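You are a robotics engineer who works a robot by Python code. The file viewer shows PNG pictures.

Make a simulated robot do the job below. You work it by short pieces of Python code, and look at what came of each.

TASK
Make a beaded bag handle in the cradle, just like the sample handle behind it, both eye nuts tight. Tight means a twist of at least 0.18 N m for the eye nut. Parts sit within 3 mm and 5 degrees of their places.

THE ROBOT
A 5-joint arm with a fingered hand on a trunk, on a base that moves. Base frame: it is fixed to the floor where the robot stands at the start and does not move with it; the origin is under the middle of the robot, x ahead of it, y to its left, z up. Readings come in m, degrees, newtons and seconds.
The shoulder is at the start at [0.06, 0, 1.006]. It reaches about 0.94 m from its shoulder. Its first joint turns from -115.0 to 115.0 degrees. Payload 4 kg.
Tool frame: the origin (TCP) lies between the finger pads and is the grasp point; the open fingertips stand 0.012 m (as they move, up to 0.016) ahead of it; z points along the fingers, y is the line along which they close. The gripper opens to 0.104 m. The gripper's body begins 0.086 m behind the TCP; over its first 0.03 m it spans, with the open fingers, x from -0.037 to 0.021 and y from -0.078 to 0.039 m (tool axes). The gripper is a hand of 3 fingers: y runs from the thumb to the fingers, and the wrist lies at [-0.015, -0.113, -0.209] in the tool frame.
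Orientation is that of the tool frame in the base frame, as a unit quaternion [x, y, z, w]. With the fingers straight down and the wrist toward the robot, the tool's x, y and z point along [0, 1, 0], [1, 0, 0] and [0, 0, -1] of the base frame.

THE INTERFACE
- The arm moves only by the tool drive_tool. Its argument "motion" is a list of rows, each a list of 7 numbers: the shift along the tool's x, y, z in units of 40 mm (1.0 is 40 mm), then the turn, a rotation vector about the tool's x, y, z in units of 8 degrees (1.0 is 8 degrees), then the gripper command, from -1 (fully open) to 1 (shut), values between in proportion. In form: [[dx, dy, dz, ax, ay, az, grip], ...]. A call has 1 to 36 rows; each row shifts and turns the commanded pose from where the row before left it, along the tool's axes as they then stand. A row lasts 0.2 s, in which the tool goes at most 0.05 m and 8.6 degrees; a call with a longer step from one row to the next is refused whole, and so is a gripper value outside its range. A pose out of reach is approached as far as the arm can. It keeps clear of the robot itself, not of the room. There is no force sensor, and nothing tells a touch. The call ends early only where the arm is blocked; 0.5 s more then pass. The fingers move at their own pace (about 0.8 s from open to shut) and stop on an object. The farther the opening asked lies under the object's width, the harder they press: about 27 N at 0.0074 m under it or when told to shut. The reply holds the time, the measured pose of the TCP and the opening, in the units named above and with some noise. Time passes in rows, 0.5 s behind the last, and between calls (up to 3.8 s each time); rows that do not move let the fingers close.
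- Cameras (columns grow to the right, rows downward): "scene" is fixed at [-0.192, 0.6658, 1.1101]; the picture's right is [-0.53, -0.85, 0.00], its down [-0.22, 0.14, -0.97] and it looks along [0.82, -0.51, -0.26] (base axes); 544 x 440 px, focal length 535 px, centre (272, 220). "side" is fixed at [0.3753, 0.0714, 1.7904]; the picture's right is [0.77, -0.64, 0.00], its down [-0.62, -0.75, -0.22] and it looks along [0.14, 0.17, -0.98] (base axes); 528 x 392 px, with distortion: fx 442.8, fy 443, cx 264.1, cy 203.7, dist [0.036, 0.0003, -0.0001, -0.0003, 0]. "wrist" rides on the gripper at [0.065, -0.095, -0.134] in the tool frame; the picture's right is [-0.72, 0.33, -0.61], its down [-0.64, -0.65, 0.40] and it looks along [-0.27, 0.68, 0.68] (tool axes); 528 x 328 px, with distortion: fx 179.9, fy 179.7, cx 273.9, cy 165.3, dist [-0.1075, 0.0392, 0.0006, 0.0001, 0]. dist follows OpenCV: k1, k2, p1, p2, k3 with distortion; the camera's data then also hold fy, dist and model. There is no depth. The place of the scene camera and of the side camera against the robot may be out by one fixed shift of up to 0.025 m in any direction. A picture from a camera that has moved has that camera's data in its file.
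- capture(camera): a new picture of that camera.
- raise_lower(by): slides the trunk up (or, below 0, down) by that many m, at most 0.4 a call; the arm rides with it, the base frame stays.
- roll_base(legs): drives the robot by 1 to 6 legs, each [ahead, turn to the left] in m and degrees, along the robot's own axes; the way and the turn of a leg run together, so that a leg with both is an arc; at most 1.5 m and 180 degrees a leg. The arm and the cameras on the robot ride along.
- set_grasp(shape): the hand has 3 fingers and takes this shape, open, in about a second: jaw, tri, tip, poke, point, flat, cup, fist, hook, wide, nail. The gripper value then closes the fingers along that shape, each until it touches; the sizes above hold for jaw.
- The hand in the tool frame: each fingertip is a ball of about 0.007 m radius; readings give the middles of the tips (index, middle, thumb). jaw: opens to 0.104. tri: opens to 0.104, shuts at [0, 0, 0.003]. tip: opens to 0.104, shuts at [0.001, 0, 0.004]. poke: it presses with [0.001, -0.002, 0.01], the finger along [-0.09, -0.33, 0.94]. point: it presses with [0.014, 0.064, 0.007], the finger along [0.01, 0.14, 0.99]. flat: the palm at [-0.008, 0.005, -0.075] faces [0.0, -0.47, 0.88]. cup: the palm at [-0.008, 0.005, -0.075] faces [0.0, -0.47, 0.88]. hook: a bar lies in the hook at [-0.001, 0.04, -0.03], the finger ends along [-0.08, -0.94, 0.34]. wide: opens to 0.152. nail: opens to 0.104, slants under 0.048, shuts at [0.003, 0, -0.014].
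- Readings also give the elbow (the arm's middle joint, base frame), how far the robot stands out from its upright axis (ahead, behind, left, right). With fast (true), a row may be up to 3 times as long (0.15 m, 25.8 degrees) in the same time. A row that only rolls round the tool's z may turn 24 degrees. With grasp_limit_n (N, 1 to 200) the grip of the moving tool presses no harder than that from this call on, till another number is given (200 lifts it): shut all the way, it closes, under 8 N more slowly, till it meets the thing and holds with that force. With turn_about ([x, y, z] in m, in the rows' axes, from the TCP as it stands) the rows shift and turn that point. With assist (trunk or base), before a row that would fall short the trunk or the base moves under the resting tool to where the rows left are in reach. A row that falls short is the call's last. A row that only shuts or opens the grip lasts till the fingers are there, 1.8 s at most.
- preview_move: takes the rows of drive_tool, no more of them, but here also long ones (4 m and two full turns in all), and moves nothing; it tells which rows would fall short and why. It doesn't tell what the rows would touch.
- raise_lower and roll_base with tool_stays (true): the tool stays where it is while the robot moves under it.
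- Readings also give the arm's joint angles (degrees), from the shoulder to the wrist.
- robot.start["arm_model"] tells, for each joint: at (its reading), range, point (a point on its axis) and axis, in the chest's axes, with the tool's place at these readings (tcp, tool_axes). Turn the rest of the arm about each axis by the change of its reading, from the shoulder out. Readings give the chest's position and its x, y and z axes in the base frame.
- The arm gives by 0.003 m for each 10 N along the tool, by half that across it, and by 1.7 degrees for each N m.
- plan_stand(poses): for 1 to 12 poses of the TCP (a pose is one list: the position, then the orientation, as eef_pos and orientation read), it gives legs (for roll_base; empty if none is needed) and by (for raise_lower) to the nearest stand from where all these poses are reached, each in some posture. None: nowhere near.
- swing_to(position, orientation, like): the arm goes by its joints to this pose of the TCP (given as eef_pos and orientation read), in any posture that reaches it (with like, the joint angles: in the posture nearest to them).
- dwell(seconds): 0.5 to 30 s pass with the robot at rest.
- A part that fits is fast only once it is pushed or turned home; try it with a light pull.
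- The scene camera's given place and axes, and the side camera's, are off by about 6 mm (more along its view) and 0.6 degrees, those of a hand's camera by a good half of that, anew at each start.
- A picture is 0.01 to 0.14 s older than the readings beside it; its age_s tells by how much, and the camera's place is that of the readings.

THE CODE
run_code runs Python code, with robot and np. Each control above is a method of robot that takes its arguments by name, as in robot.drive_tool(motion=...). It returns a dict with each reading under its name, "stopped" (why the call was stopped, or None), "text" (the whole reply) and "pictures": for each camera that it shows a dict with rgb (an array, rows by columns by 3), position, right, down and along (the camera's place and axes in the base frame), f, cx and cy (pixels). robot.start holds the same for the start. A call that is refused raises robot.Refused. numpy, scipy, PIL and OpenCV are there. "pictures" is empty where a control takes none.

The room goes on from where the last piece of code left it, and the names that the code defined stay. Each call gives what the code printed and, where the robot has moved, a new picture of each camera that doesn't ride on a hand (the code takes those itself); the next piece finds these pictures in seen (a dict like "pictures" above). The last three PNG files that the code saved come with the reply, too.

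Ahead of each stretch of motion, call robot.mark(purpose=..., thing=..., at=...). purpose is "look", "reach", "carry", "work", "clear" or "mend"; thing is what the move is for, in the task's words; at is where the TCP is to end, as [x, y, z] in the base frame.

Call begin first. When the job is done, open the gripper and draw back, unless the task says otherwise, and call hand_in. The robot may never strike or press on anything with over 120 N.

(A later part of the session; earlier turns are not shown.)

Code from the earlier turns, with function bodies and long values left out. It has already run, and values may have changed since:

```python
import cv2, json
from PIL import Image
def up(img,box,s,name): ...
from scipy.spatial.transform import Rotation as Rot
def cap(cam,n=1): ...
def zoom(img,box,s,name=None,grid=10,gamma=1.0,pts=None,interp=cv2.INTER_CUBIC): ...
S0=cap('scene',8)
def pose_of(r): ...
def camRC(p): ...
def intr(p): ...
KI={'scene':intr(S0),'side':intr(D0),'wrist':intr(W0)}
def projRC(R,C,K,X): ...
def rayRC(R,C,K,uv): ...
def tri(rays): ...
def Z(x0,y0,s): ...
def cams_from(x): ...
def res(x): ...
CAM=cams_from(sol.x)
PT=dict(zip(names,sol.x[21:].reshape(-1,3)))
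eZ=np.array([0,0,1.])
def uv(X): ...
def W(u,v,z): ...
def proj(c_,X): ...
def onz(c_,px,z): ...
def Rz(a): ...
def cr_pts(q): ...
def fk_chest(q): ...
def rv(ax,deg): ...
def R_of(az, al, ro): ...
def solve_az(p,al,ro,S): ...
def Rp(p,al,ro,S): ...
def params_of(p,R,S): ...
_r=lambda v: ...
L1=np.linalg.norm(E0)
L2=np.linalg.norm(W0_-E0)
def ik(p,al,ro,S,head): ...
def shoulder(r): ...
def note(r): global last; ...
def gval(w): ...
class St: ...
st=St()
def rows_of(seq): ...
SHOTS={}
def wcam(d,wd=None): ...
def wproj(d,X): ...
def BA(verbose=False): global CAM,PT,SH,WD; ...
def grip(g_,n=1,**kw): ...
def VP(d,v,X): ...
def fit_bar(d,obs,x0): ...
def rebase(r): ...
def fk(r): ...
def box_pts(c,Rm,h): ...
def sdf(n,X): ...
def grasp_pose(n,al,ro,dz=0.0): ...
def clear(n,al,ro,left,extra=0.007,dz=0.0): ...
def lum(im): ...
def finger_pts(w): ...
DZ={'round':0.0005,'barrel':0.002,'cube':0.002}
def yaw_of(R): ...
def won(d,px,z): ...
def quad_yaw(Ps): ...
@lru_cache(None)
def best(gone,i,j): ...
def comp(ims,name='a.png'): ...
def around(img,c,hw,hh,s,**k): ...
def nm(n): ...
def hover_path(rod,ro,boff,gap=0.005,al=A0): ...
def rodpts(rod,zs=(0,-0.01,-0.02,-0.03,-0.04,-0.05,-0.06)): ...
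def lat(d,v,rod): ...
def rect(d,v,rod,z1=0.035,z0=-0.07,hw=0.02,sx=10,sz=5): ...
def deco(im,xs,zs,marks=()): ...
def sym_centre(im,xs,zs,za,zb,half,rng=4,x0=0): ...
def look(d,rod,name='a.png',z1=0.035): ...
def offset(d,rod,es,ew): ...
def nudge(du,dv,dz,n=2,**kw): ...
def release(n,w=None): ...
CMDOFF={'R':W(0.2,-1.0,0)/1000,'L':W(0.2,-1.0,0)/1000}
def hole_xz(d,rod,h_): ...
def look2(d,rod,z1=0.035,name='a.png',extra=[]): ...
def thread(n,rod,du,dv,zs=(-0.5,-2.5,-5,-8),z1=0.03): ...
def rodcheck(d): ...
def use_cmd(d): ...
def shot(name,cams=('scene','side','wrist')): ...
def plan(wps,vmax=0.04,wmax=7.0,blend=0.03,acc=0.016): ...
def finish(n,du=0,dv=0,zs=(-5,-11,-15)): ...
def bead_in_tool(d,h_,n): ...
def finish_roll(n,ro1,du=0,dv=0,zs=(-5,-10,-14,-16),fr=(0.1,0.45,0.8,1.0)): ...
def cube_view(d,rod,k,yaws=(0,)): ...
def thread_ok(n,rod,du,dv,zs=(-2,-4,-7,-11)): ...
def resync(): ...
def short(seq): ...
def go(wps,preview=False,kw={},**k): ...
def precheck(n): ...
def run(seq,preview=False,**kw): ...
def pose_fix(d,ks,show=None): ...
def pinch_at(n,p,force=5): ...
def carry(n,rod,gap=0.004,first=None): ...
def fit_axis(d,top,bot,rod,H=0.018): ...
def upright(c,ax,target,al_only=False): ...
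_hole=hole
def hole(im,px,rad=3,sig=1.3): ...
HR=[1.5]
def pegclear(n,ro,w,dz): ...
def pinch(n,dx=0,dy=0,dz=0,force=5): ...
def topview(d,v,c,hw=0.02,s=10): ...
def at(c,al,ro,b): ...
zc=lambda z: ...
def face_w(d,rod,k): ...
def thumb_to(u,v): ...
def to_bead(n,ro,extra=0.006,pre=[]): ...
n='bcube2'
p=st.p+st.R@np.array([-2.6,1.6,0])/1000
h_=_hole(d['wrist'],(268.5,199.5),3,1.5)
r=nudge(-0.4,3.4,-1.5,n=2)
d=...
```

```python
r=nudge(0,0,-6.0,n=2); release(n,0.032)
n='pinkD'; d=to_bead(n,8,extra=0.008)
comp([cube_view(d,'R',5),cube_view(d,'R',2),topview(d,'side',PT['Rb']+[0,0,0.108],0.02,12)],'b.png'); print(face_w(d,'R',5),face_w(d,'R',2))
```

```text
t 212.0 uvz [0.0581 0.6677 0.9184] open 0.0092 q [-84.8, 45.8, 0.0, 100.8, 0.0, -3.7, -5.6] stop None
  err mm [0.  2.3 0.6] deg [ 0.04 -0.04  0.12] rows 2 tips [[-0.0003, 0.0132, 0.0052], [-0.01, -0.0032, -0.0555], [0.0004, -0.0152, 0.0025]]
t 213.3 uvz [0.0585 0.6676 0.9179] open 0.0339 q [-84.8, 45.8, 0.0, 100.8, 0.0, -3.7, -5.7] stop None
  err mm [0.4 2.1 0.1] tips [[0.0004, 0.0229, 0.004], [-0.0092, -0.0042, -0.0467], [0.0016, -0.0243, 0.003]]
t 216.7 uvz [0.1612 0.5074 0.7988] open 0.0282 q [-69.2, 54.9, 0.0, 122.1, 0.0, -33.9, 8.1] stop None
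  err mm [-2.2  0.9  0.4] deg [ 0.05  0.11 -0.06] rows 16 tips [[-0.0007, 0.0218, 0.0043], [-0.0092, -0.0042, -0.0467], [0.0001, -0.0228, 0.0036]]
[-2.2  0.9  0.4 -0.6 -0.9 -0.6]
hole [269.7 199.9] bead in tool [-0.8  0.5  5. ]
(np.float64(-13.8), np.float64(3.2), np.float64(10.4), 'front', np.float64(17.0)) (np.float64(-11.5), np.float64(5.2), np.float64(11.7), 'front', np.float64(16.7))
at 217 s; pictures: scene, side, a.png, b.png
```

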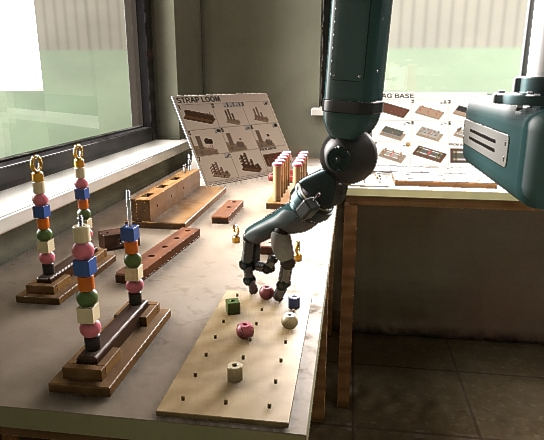

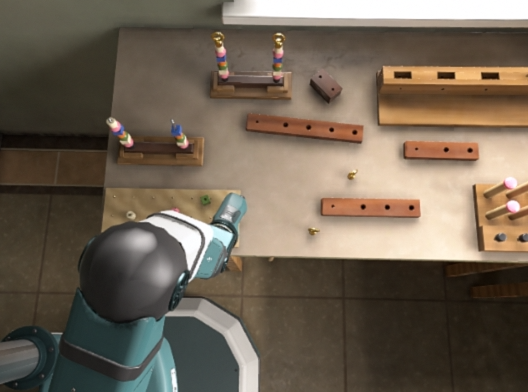

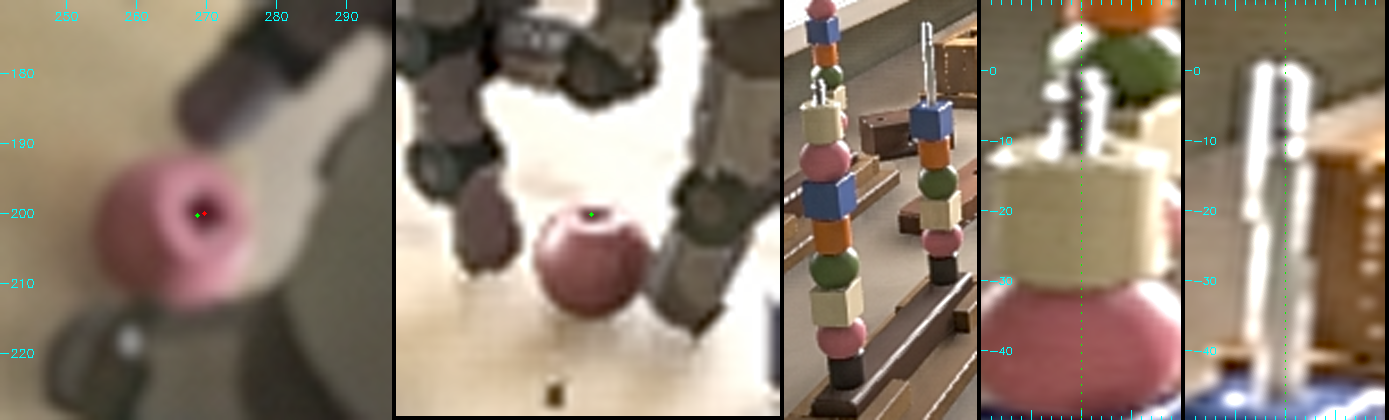

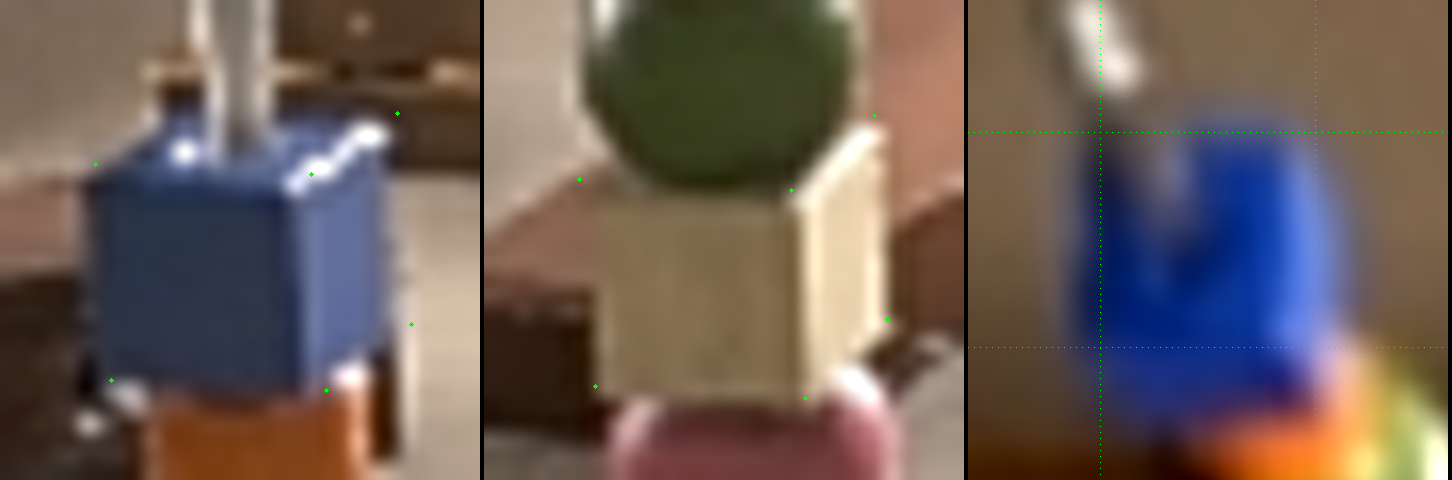

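```python
def shift2(a,b,box,rng=2.5):
    x0,y0,x1,y1=box; A_=a[y0:y1,x0:x1].astype(np.float32); yy,xx=np.mgrid[y0:y1,x0:x1].astype(np.float32); bf=b.astype(np.float32)
    def f_(t):
        B_=cv2.remap(bf,xx+np.float32(t[0]),yy+np.float32(t[1]),cv2.INTER_CUBIC); return ((B_-B_.mean((0,1)))/B_.std()-(A_-A_.mean((0,1)))/A_.std()).ravel()
    best_=min(((np.sum(f_((i,j))**2),i,j) for i in np.arange(-rng,rng+.01,0.1) for j in np.arange(-rng,rng+.01,0.1)))
    return np.round(best_[1:],2)
d0=SHOTS['pre_bcube2']
print('side R tip',shift2(d0['side'],d['side'],(168,116,176,122)),'L top',shift2(d0['side'],d['side'],(105,115,122,134)),'cradle',shift2(d0['side'],d['side'],(196,132,208,168)))
print('scene L stack',shift2(d0['scene'],d['scene'],(72,280,104,335)),'R stack',shift2(d0['scene'],d['scene'],(124,255,147,300)),'bar end',shift2(d0['scene'],d['scene'],(76,350,100,361)),'cradle',shift2(d0['scene'],d['scene'],(46,366,115,398)))
```

```text
side R tip [-0.4 -0.5] L top [-0.3 -0.1] cradle [0. 0.]
scene L stack [-0.5  0.2] R stack [-0.6  0.3] bar end [-0.5  0.3] cradle [0. 0.]
at 217 s; pictures: none, as the robot has not moved
```

```python
for k in('Lt','Lb','Rt','Rb'): PT[k]=PT[k]+W(-0.0007,0.0004,0)
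CMDOFF['R']=W(1.0,-0.8,0)/1000
d=pinch(n,dx=-0.8)
d=carry(n,'R')
```

```text
t 218.1 uvz [0.1627 0.5074 0.7982] open 0.0117 q [-69.2, 54.8, 0.0, 122.3, 0.0, -34.0, 8.1] stop None
  err mm [-1.4  1.2 -0.2] deg [0.05 0.11 0.03] rows 2 tips [[0.0001, 0.0158, 0.0048], [-0.0071, -0.0023, -0.0523], [0.0003, -0.0151, 0.0043]]
hole [269.7 198.4] bead in tool [-0.2  2.   5.1]
t 221.3 uvz [0.0558 0.6653 0.9844] open 0.0118 q [-84.1, 37.3, 0.0, 102.7, 0.0, 2.9, 8.1] stop None
  err mm [ 0.2  0.9 -0.9] deg [ 0.03  0.06 -0.21] rows 14 tips [[0.0001, 0.0158, 0.0048], [-0.0079, -0.0039, -0.0573], [0.0003, -0.0151, 0.0043]]
[ 0.2  0.9 -0.9  0.8  0.8  0.1]
hole px [269.9 198.3] hole lateral 1.11 z 23.2 rod wrist [ 0.05 -0.25 -0.85] ew 1.36
at 221 s; pictures: scene, side, a.png
```

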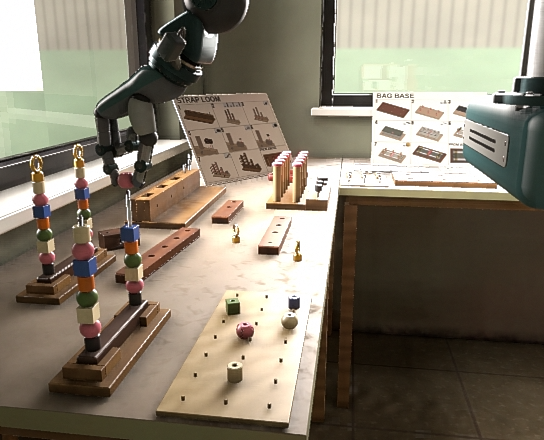

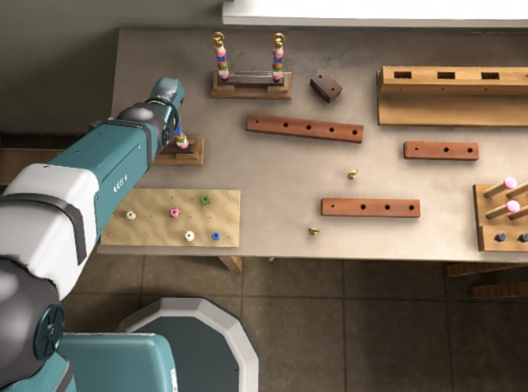

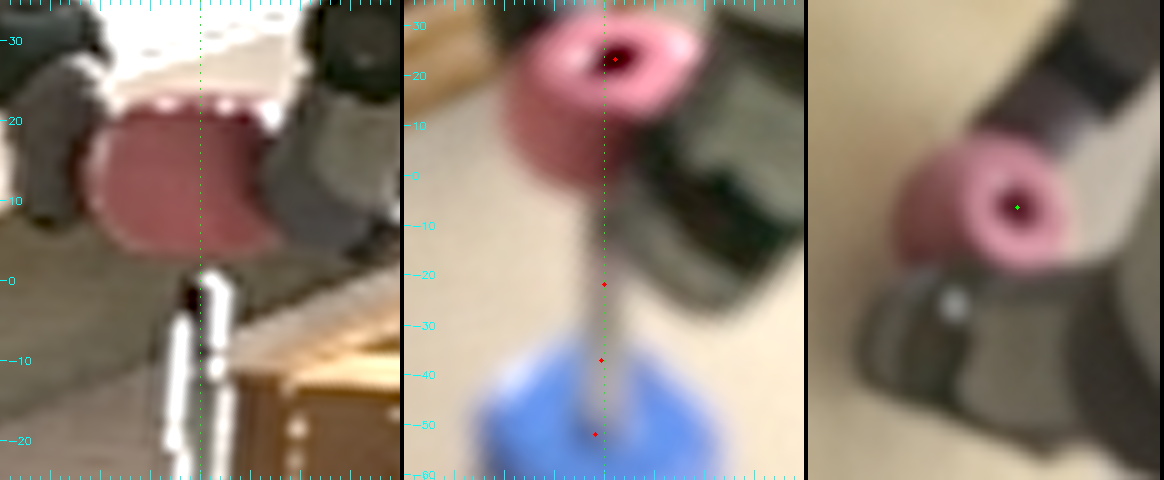

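```python
if thread_ok(n,'R',-0.5,-0.7,zs=(-1.5,-3.5,-6.5,-10.5)):
    finish(n,zs=(-7,-17,-26,-30))
    n='cbar1'; DZ['barrel']=0.0015; d=to_bead(n,5,extra=0.009)
```

```text
t 222.5 uvz [0.0547 0.6651 0.974 ] open 0.0118 q [-84.1, 38.4, 0.0, 103.2, 0.0, 1.4, 8.1] stop None
  err mm [-0.4  1.3 -0.8] deg [ 0.15  0.09 -0.2 ] rows 4 tips [[0.0001, 0.0158, 0.0048], [-0.0079, -0.0039, -0.0573], [0.0003, -0.0151, 0.0043]]
hole px [270.1 198.3] hole lateral 1.25 z 11.7 rod wrist [-0.25  0.45  0.25] ew 1.0
shift in hand [0.1 0. ] dz -0.8 -1.2 OK
t 223.7 uvz [0.0548 0.6641 0.9443] open 0.0118 q [-84.2, 42.0, 0.0, 102.8, 0.0, -1.9, 8.1] stop None
  err mm [-0.3  0.3 -0.5] deg [ 0.15  0.09 -0.2 ] rows 4 tips [[0.0001, 0.0158, 0.0048], [-0.0079, -0.0039, -0.0573], [0.0003, -0.0151, 0.0043]]
t 225.0 uvz [0.0548 0.6639 0.9443] open 0.0292 q [-84.1, 42.0, 0.0, 102.8, 0.0, -1.9, 8.1] stop None
  err mm [-0.3  0.1 -0.5] tips [[0.0, 0.0236, 0.0038], [-0.0092, -0.0032, -0.0487], [0.0004, -0.0237, 0.0036]]
t 228.3 uvz [-0.0631  0.5063  0.7993] open 0.0234 q [-97.5, 54.2, 0.0, 124.9, 0.0, -36.0, 5.3] stop None
  err mm [-1.2 -0.6  0.7] deg [-0.13  0.17 -0.16] rows 15 tips [[0.0005, 0.0192, 0.0037], [-0.0084, -0.003, -0.0472], [0.0005, -0.0203, 0.0031]]
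[-1.2 -0.6  0.7 -1.1 -0.8  0.5]
hole [269.1 201.1] bead in tool [-0.5 -0.7  5.4]
at 228 s; pictures: scene, side, b.png, a.png
```

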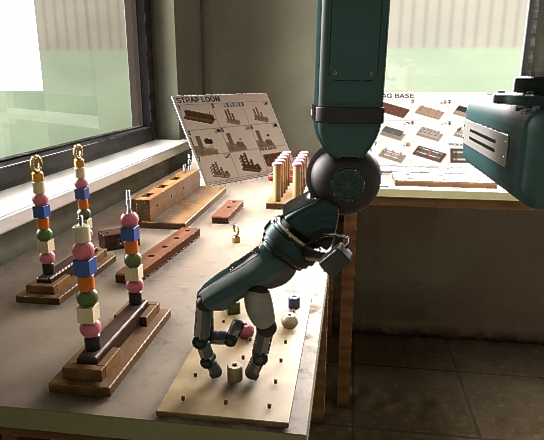

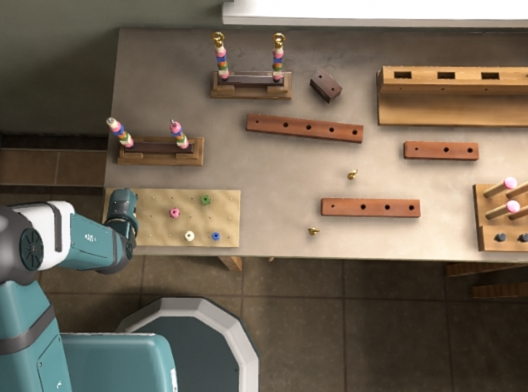

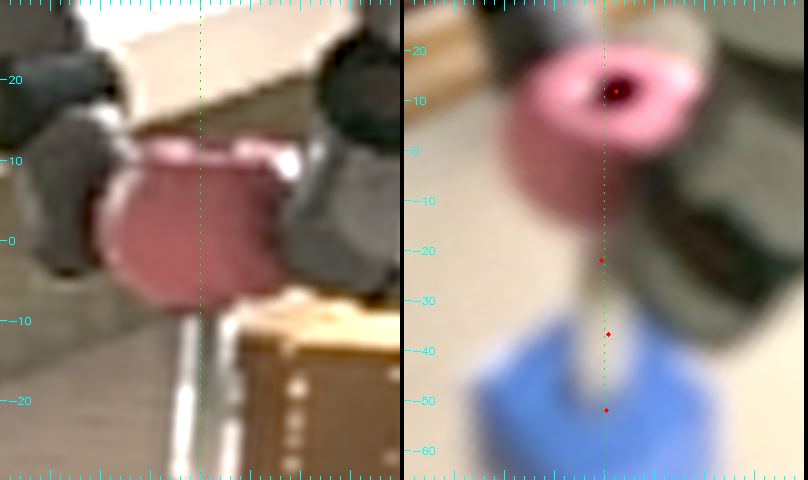

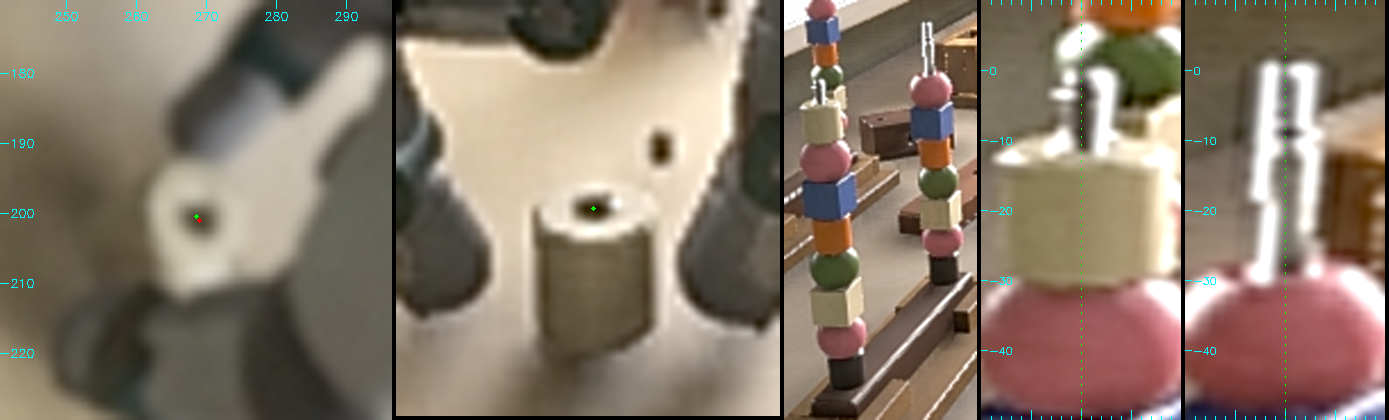

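```python
d=pinch(n,dx=-0.6,dy=-0.8)
d=carry(n,'R')
```

```text
t 229.4 uvz [-0.0615  0.5073  0.7997] open 0.0139 q [-97.3, 54.2, 0.0, 125.0, 0.0, -36.1, 5.2] stop None
  err mm [-0.3  1.1  1.1] deg [ 0.01  0.11 -0.31] rows 2 tips [[0.0001, 0.0124, 0.0046], [-0.0081, -0.003, -0.0485], [0.0, -0.0135, 0.0029]]
hole [269.1 198.6] bead in tool [0.5 1.6 5.4]
t 232.7 uvz [0.0565 0.6666 0.9856] open 0.0134 q [-84.3, 37.2, 0.0, 102.7, 0.0, 3.1, 4.9] stop None
  err mm [ 0.2  1.9 -0. ] deg [-0.17  0.05  0.01] rows 14 tips [[0.0001, 0.0124, 0.0046], [-0.0089, -0.0033, -0.056], [-0.0006, -0.0128, 0.003]]
[ 0.2  1.9 -0.  -0.2 -0.7 -0.2]
hole px [269.3 198.2] hole lateral 0.89 z 23.3 rod wrist [-0.55  2.95  2.95] ew -2.06
at 233 s; pictures: scene, side, a.png
```

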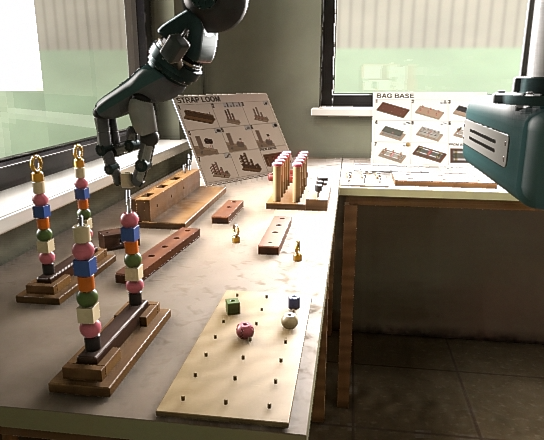

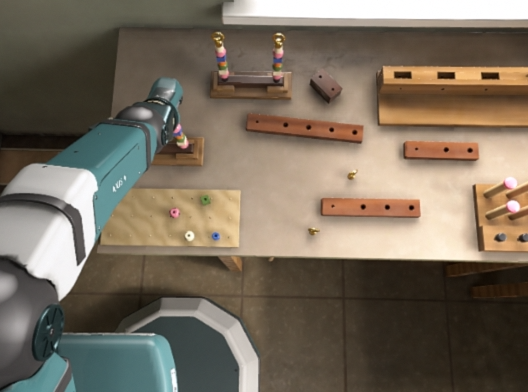

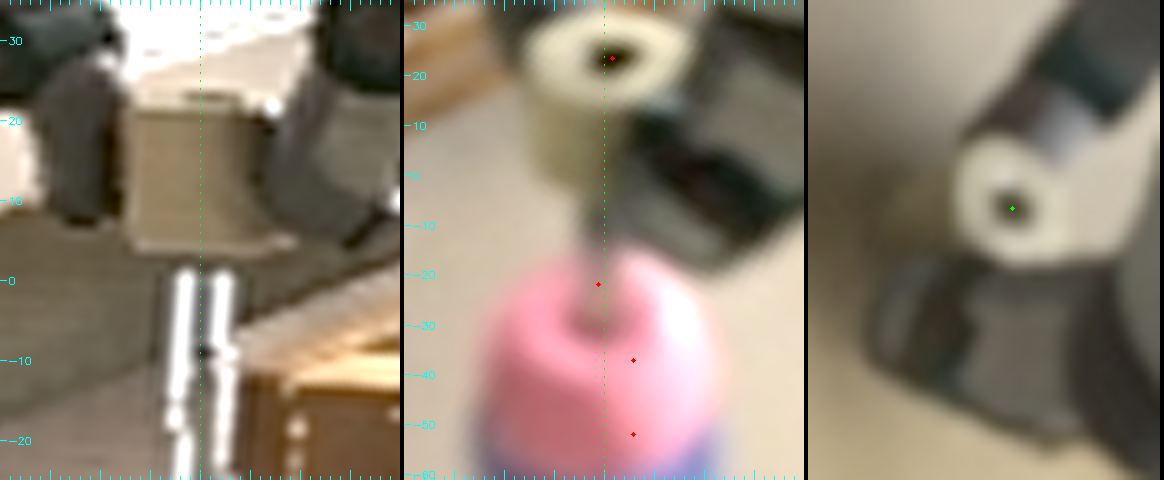

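```python
if thread_ok(n,'R',-0.4,0.6,zs=(-1.5,-3.5,-6.5,-10.5)):
    finish(n,zs=(-6,-14,-18.5))
d=shot('beads_done')
N1=W(0.351,0.478,0.80); N2=W(0.444,0.6135,0.80)
ims=[around(d['scene'],proj('scene',N)[0],11,14,14,grid=5,gamma=1.3) for N in(N1,N2)]+[around(S0['img'],proj('scene',PT[k]-[0,0,0.008])[0],12,18,11,grid=5) for k in('ring1','ring2')]
comp(ims,'a.png')
db=SHOTS['bar_hi']; dl=SHOTS['bar_lo']; du=SHOTS['bar_up']
ims=[around(s[v],VP(s,v,N)[0],h_,h_,300//(2*h_),grid=0) for N in(N1,N2) for s,v,h_ in((d,'side',10),(db,'wrist',13),(dl,'wrist',25),(du,'wrist',25))]
Image.fromarray(np.vstack([np.hstack([cv2.resize(i,(300,300)) for i in ims[:4]]),np.hstack([cv2.resize(i,(300,300)) for i in ims[4:]])])).save('c.png')
```

```text
t 233.8 uvz [0.0552 0.667  0.975 ] open 0.0137 q [-84.3, 38.5, 0.0, 102.5, 0.0, 2.1, 5.0] stop None
  err mm [-0.7  1.6 -0.1] deg [-0.17  0.05 -0.03] rows 4 tips [[0.0001, 0.0124, 0.0046], [-0.0089, -0.0033, -0.056], [-0.0003, -0.014, 0.0034]]
hole px [269.8 198.6] hole lateral 0.74 z 13.4 rod wrist [-0.45  2.95  2.45] ew -1.71
shift in hand [0.5 0.4] dz -0.1 -0.2 OK
t 234.8 uvz [0.0555 0.6655 0.9564] open 0.0137 q [-84.3, 40.8, 0.0, 102.2, 0.0, 0.1, 5.0] stop None
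  err mm [-0.4  0.2 -0.2] deg [-0.17  0.05 -0.03] rows 3 tips [[0.0001, 0.0124, 0.0046], [-0.0094, -0.0024, -0.0569], [-0.0003, -0.014, 0.0034]]
t 236.1 uvz [0.0556 0.6656 0.9565] open 0.0238 q [-84.3, 40.8, 0.0, 102.2, 0.0, 0.1, 5.0] stop None
  err mm [-0.3  0.2 -0.1] tips [[0.0001, 0.0188, 0.0044], [-0.0079, -0.0042, -0.0501], [0.0003, -0.0181, 0.0034]]
at 236 s; pictures: scene, side, b.png, a.png, c.png
```

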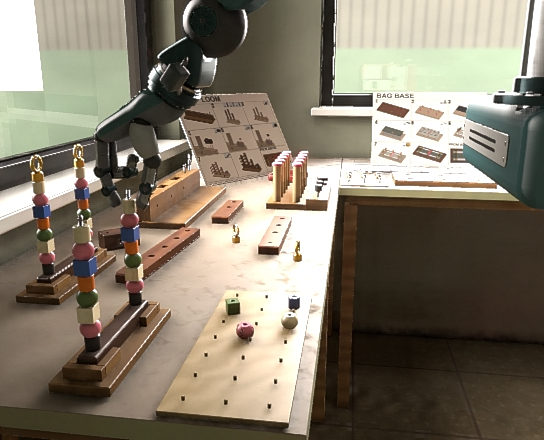

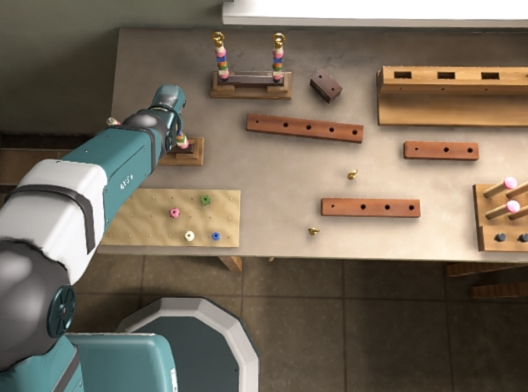

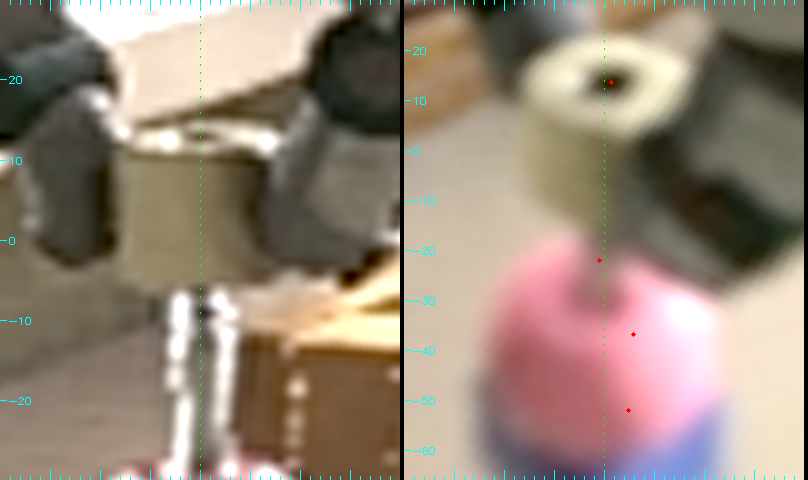

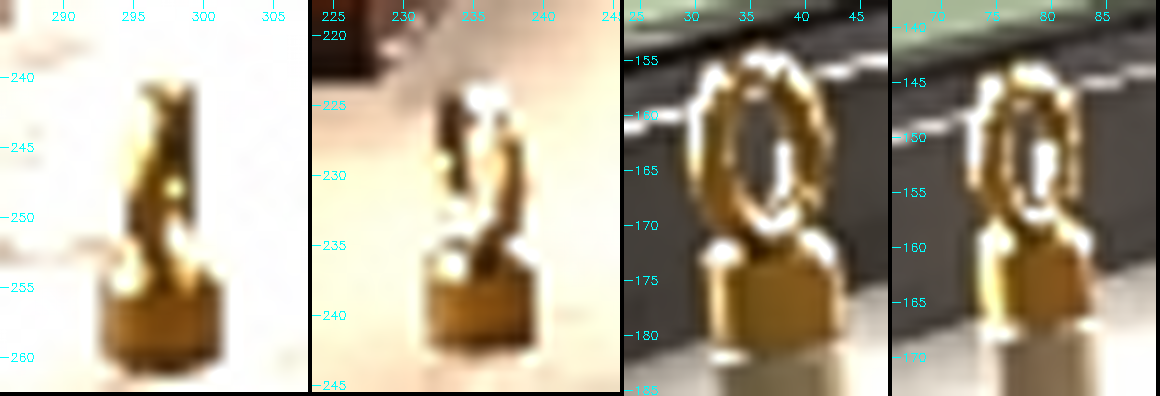

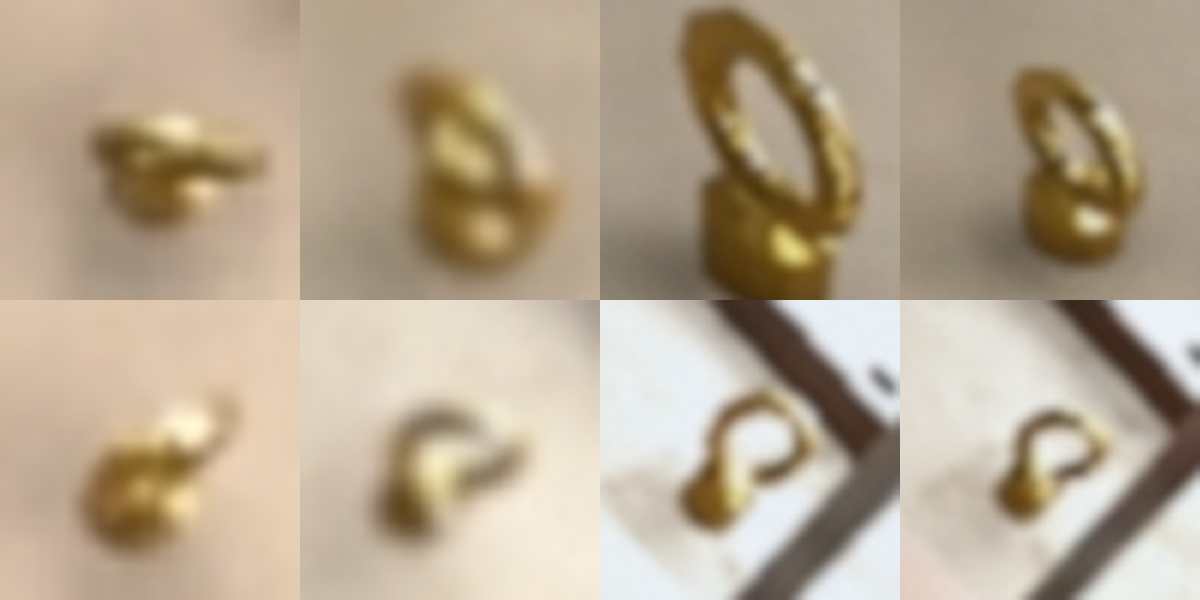

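```python
print(robot.start['arm_model'])
print(last['text'])
d=SHOTS['beads_done']
print(d.keys())
Image.fromarray(cv2.resize(d['scene'].astype(np.uint8),None,fx=2,fy=2,interpolation=cv2.INTER_CUBIC)).save('a.png')
Image.fromarray(cv2.resize(d['side'].astype(np.uint8),None,fx=2,fy=2,interpolation=cv2.INTER_CUBIC)).save('b.png')
Image.fromarray(cv2.resize(d['wrist'].astype(np.uint8),None,fx=2,fy=2,interpolation=cv2.INTER_CUBIC)).save('c.png')
```

```text
{'at': [-69.43, -17.68, 0.0, 131.94, 0.0, 28.73, 0.56], 'range': [[-112.0, 112.0], [-18.0, 155.0], [0.0, 0.0], [2.0, 147.0], [0.0, 0.0], [-115.0, 115.0], [-172.0, 172.0]], 'point': [[0.06, -0.0001, -0.0999], [0.06, -0.0001, 0.0001], [0.0492, -0.0291, 0.0971], [0.0363, -0.0633, 0.3348], [0.0781, 0.0479, 0.3222], [0.1553, 0.2538, 0.2231], [0.1701, 0.2932, 0.1672]], 'axis': [[0.0, 0.0001, -1.0], [-0.9362, 0.3513, 0.0001], [0.0, 0.0, 0.0], [-0.9362, 0.3513, 0.0001], [0.0, 0.0, 0.0], [-0.9362, 0.3513, 0.0001], [0.2114, 0.5636, -0.7985]], 'slides': [False, False, False, False, False, False, False], 'tcp': [0.1808, 0.3656, 0.014], 'tool_axes': [[-0.9335, 0.3586, 0.0059], [0.3586, 0.9335, 0.0001], [-0.0055, 0.0022, -1.0]]}
t: 236.1
eef_pos: [0.477, 0.4675, 0.9565]
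orientation: [0.424, 0.905, 0.009, -0.025]
opening: 0.0238
shape: tip
fingertips: [[0.0001, 0.0188, 0.0044], [-0.0079, -0.0042, -0.0501], [0.0003, -0.0181, 0.0034]]
joint angles: [-84.3, 40.8, 0.0, 102.2, 0.0, 0.1, 5.0]
elbow: [0.2321, 0.2094, 1.4267]
joints allow a turn about the tool's z of: [0.0, 0.0]
trunk travel left (down, up): [-0.707, 0.283]
robot x, y, heading: [0.0068, 0.0715, -40.3]
stands out: [0.286, 0.286, 0.652, 0.326]
chest position: [0.0053, 0.0726, 1.1933]
chest axes: [[0.76, -0.6499, 0.0], [0.6499, 0.76, -0.0003], [0.0002, 0.0002, 1.0]]
dict_keys(['r', 'cmd', 'scene', 'side', 'wrist', 'wcam', 'wcam_read'])
at 236 s; pictures: a.png, b.png, c.png
```

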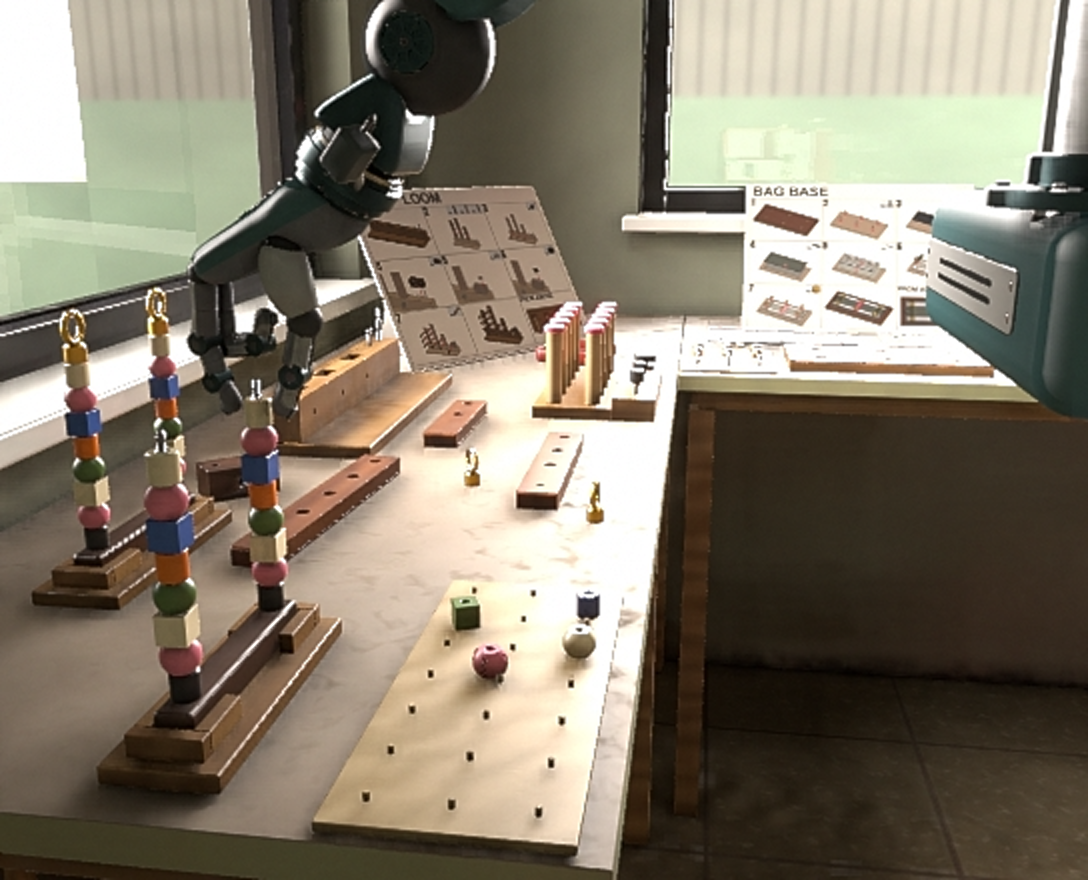

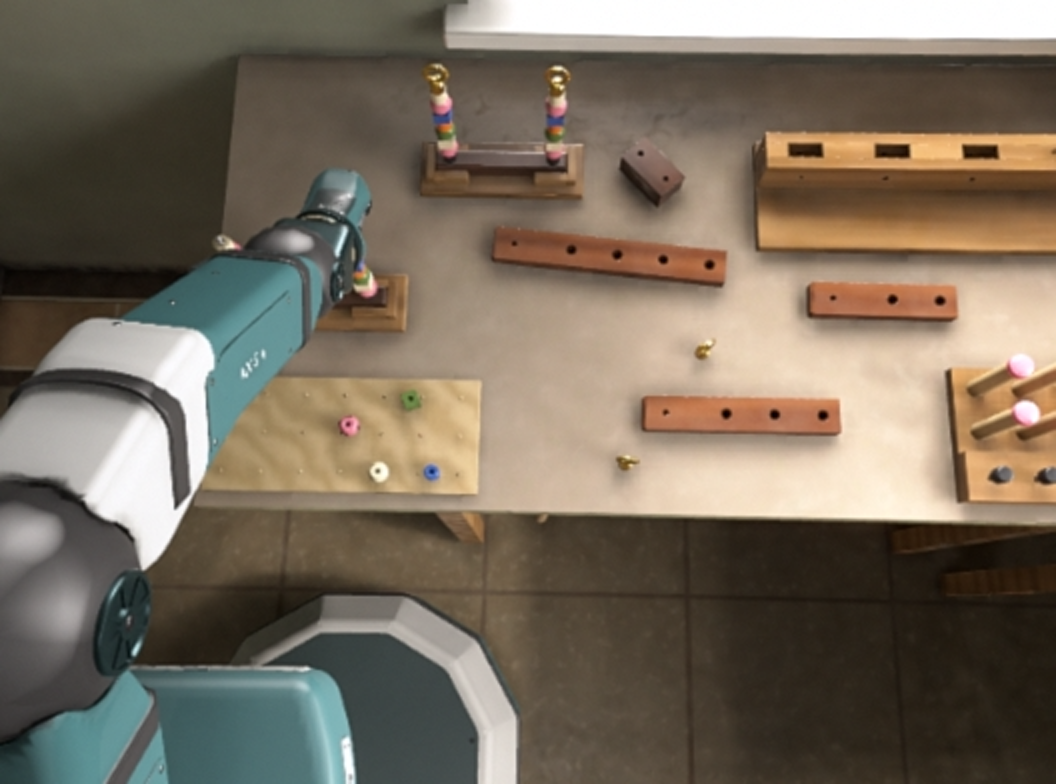

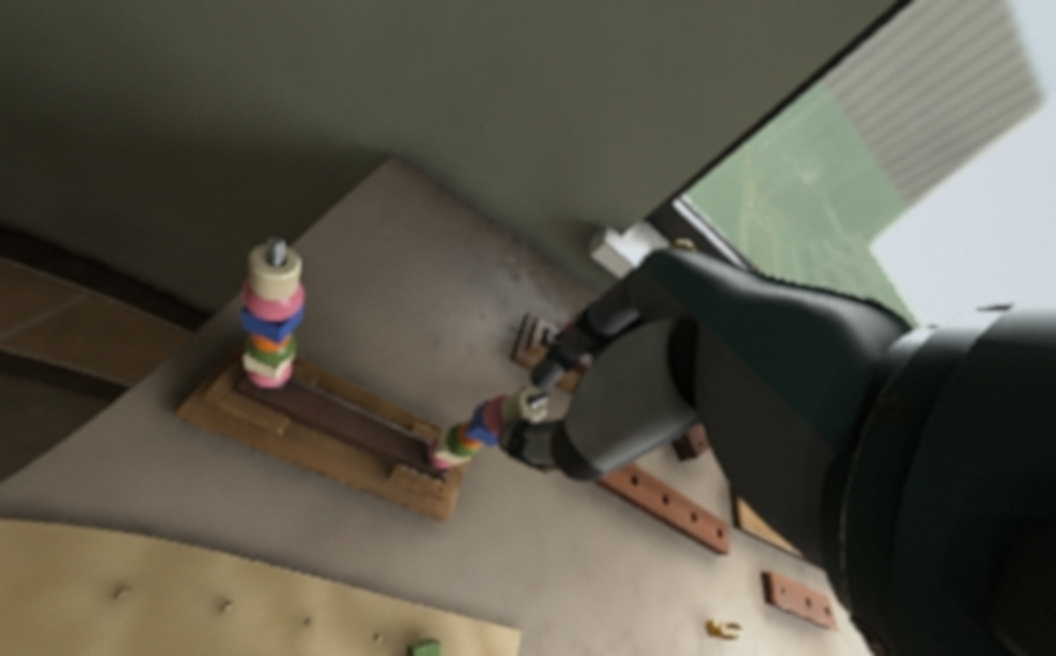

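```python
def avg(cam,n=8):
    return np.mean([robot.capture(camera=cam)['pictures'][cam]['rgb'].astype(np.float32) for i in range(n)],0)
AV={c:avg(c) for c in ('scene','side')}
print(L1,L2,uv(N1),uv(N2))
ims=[around(AV['scene'],proj('scene',X)[0],16,18,14) for X in (N1,N2)]
comp(ims,'a.png')
ims=[around(AV['side'],proj('side',X)[0],14,14,16) for X in (N1,N2)]
comp(ims,'b.png')
ims=[around(AV['scene'],p,16,22,12) for p in ((37,170),(79,157),(128,200))]
comp(ims,'c.png')
r=robot.capture(camera='scene'); print(r.keys(), r['t'])
```

```text
0.34155471011245037 0.3566375142626998 [0.351 0.478 0.8  ] [0.444  0.6135 0.8   ]
Traceback (most recent call last):
  File "code114", line 11, in <module>
    r=robot.capture(camera='scene'); print(r.keys(), r['t'])
                                                     ~^^^^^
KeyError: 't'
at 236 s; pictures: a.png, b.png, c.png
```

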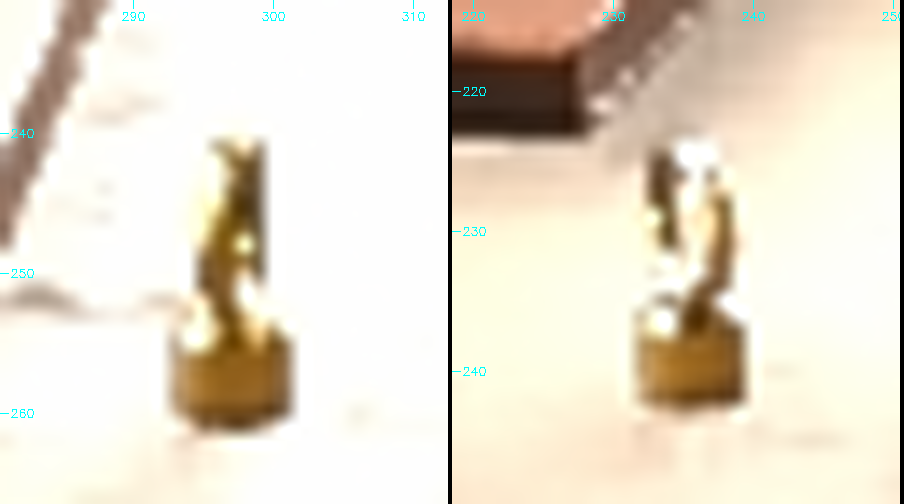

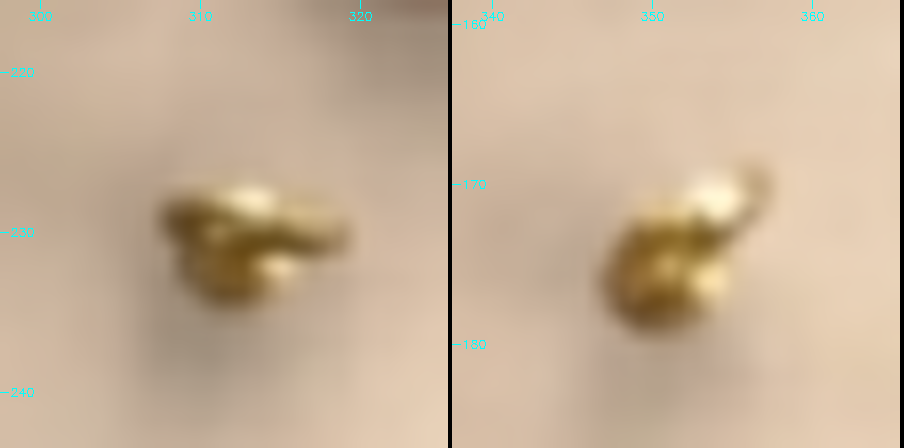

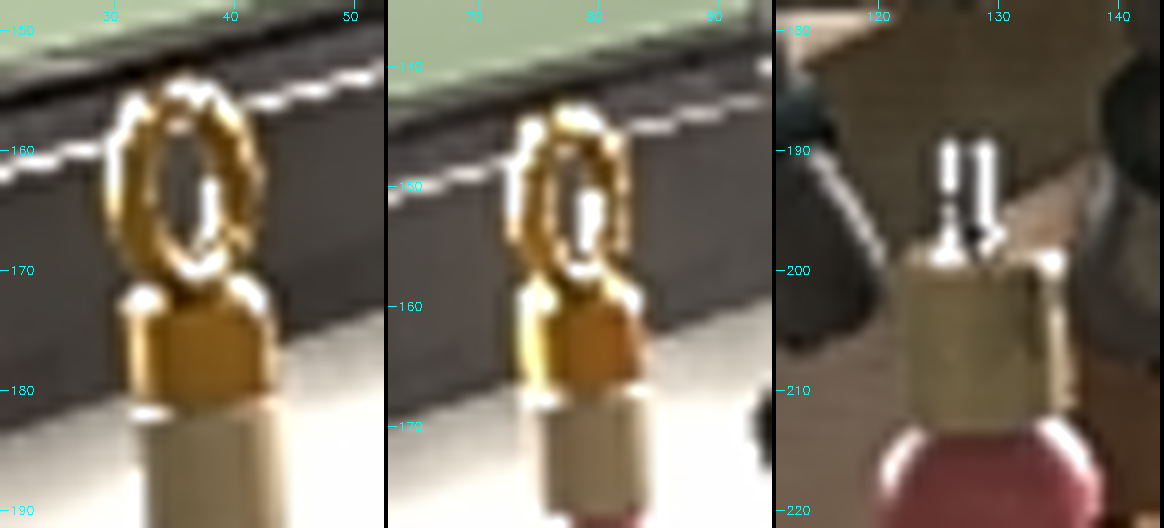

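```python
print(r.keys()); print(r.get('text'))
ims=[];ims2=[]
for n in ['bar_hi','bar_lo','bar_up']:
    d=SHOTS[n]
    print(n,uv(wcam(d)[1]))
    ims.append(around(d['wrist'],wproj(d,N1)[0],18,18,10)); ims2.append(around(d['wrist'],wproj(d,N2)[0],18,18,10))
comp(ims,'a.png'); comp(ims2,'b.png')
# which shots come nearest to the nuts / sample nuts
for X,nm in ((N1,'N1'),(N2,'N2'),(W(0.137,0.843,0.98),'SL')):
    L=[]
    for n,d in SHOTS.items():
        if 'wrist' in d and 'wcam' in d:
            px=wproj(d,X)[0]; R_,C_=wcam(d)
            if 5<px[0]<523 and 5<px[1]<323 and (R_.T@(X-C_))[2]>0: L.append((round(float(np.linalg.norm(X-C_)),3),n,np.round(px).tolist()))
    print(nm,sorted(L)[:8])
```

```text
dict_keys(['stopped', 'text', 'taken', 'pictures'])
taken
bar_hi [0.46459239 0.36456218 1.1334384 ]
bar_lo [0.46526594 0.36210203 0.93163616]
bar_up [0.46628015 0.36337448 0.99313714]
N1 [(0.209, 'bar_lo', [123.0, 51.0]), (0.21, 'bar_grip', [123.0, 51.0]), (0.252, 'bar_up', [119.0, 100.0]), (0.311, 'grip_pinkD', [377.0, 236.0]), (0.312, 'pre_pinkD', [378.0, 237.0]), (0.317, 'grip_bcube2', [337.0, 257.0]), (0.32, 'pre_bcube2', [338.0, 257.0]), (0.322, 'grip_black2', [381.0, 291.0])]
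N2 [(0.285, 'bar_grip', [264.0, 81.0]), (0.285, 'bar_lo', [264.0, 81.0]), (0.317, 'bar_up', [242.0, 107.0]), (0.417, 'bar_hi', [211.0, 148.0]), (0.428, 'grip_pinkD', [378.0, 170.0]), (0.429, 'pre_pinkD', [379.0, 171.0]), (0.433, 'grip_black2', [388.0, 215.0]), (0.433, 'pre_black2', [388.0, 215.0])]
SL [(0.319, 'thru_bcube2', [361.0, 134.0]), (0.319, 'thru_pinkD', [340.0, 117.0]), (0.323, 'beads_done', [337.0, 126.0]), (0.323, 'thru_cbar1', [337.0, 126.0]), (0.324, 'thru_pinkB', [335.0, 125.0]), (0.328, 'thru_black2', [340.0, 135.0]), (0.329, 'in_ccube2', [326.0, 129.0]), (0.329, 'thru_green1', [344.0, 149.0])]
at 236 s; pictures: a.png, b.png
```

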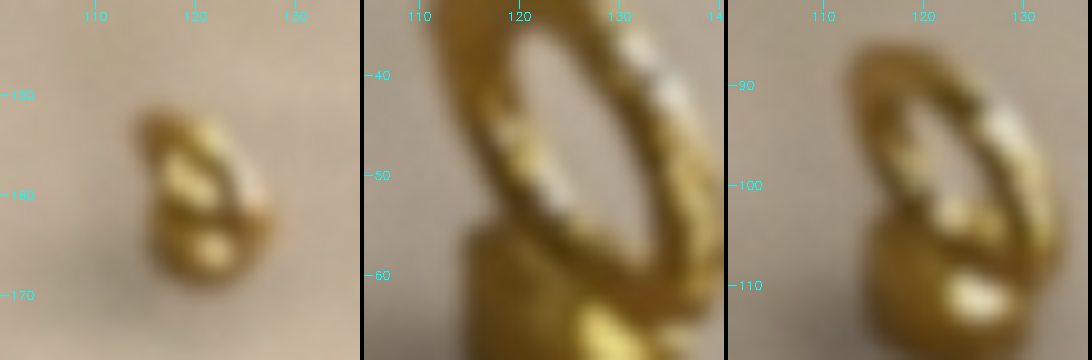

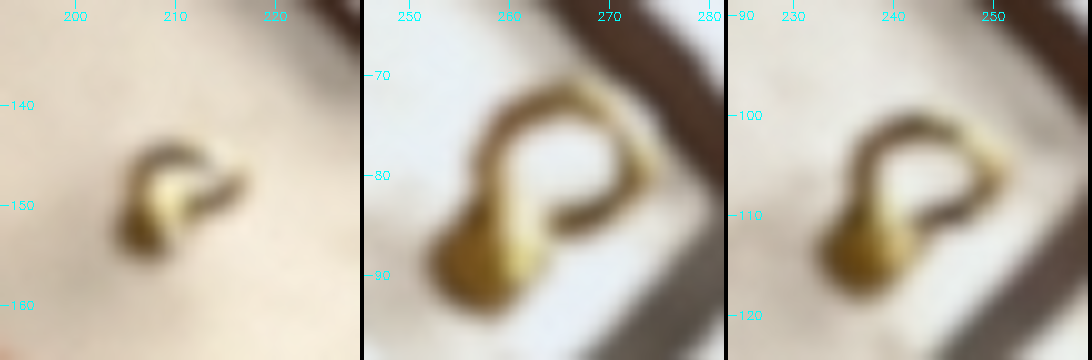

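```python
NS=dict(rc=0.0075,hc=0.013,Rm=0.0107,rw=0.002,hz=0.025)
def nutR(psi,tu=0,tv=0):
    a=W(np.cos(np.radians(psi)),np.sin(np.radians(psi)),0); R=np.c_[a,np.cross(eZ,a),eZ]
    return Rot.from_rotvec(np.radians(W(tu,tv,0))).as_matrix()@R
def camof(d,v): return (wcam(d) if v=='wrist' else CAM[v])
def rays(d,v,box,ss=2):
    x0,y0,x1,y1=box; xs=x0-0.5+(np.arange((x1-x0)*ss)+.5)/ss; ys=y0-0.5+(np.arange((y1-y0)*ss)+.5)/ss
    P=np.stack(np.meshgrid(xs,ys),-1).reshape(-1,2); R,C=camof(d,v)
    V=rayRC(R,C,KI[v],P); V=V/np.linalg.norm(V,axis=1,keepdims=True); return C,V.reshape(len(ys),len(xs),3)
def nut_dist(C,V,B,R,ns):
    # least distance of each ray to the nut's surface (m, <0 inside)
    c=R.T@(C-B); v=V.reshape(-1,3)@R
    th=np.linspace(0,2*np.pi,72,endpoint=False); Q=np.c_[ns['Rm']*np.cos(th),0*th,ns['hz']+ns['Rm']*np.sin(th)]-c
    t=v@Q.T; dr=np.sqrt(np.maximum((Q**2).sum(1)[None]-t*t,0)).min(1)-ns['rw']
    m=np.array([0,0,ns['hc']/2])-c; t0=v@m; ts=np.linspace(-0.011,0.011,45)
    X=c+v[:,None]*(t0[:,None]+ts)[...,None]
    a=np.hypot(X[...,0],X[...,1])-ns['rc']+0.001; b=np.abs(X[...,2]-ns['hc']/2)-ns['hc']/2+0.001
    dc=(np.hypot(np.maximum(a,0),np.maximum(b,0))+np.minimum(np.maximum(a,b),0)-0.001).min(1)
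    return np.minimum(dr,dc).reshape(V.shape[:2])
def nut_over(d,v,B,R,hw=20,s=10,ns=None,gamma=1.0,hh=None):
    ns=ns or NS; hh=hh or hw
    c=VP(d,v,B+R[:,2]*0.018)[0]; x,y=int(round(c[0])),int(round(c[1])); img=d[v]
    x0=max(0,min(x-hw,img.shape[1]-2*hw)); y0=max(0,min(y-hh,img.shape[0]-2*hh)); box=(x0,y0,x0+2*hw,y0+2*hh)
    im=zoom(img,box,s,gamma=gamma); C,V=rays(d,v,box,2); D=cv2.resize(nut_dist(C,V,B,R,ns).astype(np.float32),(im.shape[1],im.shape[0]),interpolation=cv2.INTER_CUBIC)
    cs,_=cv2.findContours((D<0).astype(np.uint8),cv2.RETR_LIST,cv2.CHAIN_APPROX_NONE)
    for c_ in cs:
        for q in c_[::4,0]: cv2.circle(im,tuple(map(int,q)),1,(0,80,255),-1)
    return im
def gold(img):
    im=img.astype(np.float32); return (im[...,0]+im[...,1]-2*im[...,2])/(im.sum(-1)+40)
B1=W(0.351,0.478,0.780);B2=W(0.444,0.6135,0.780)
views=[(AV,'scene',14),(AV,'side',14),(SHOTS['bar_lo'],'wrist',30),(SHOTS['bar_up'],'wrist',24),(SHOTS['bar_hi'],'wrist',14)]
for B,psi,nm in ((B1,-7,'a.png'),(B2,47,'b.png')):
    comp([nut_over(d,v,B,nutR(psi),hw,int(140/hw)+1) for d,v,hw in views],nm)
```

```text
at 236 s; pictures: a.png, b.png
```

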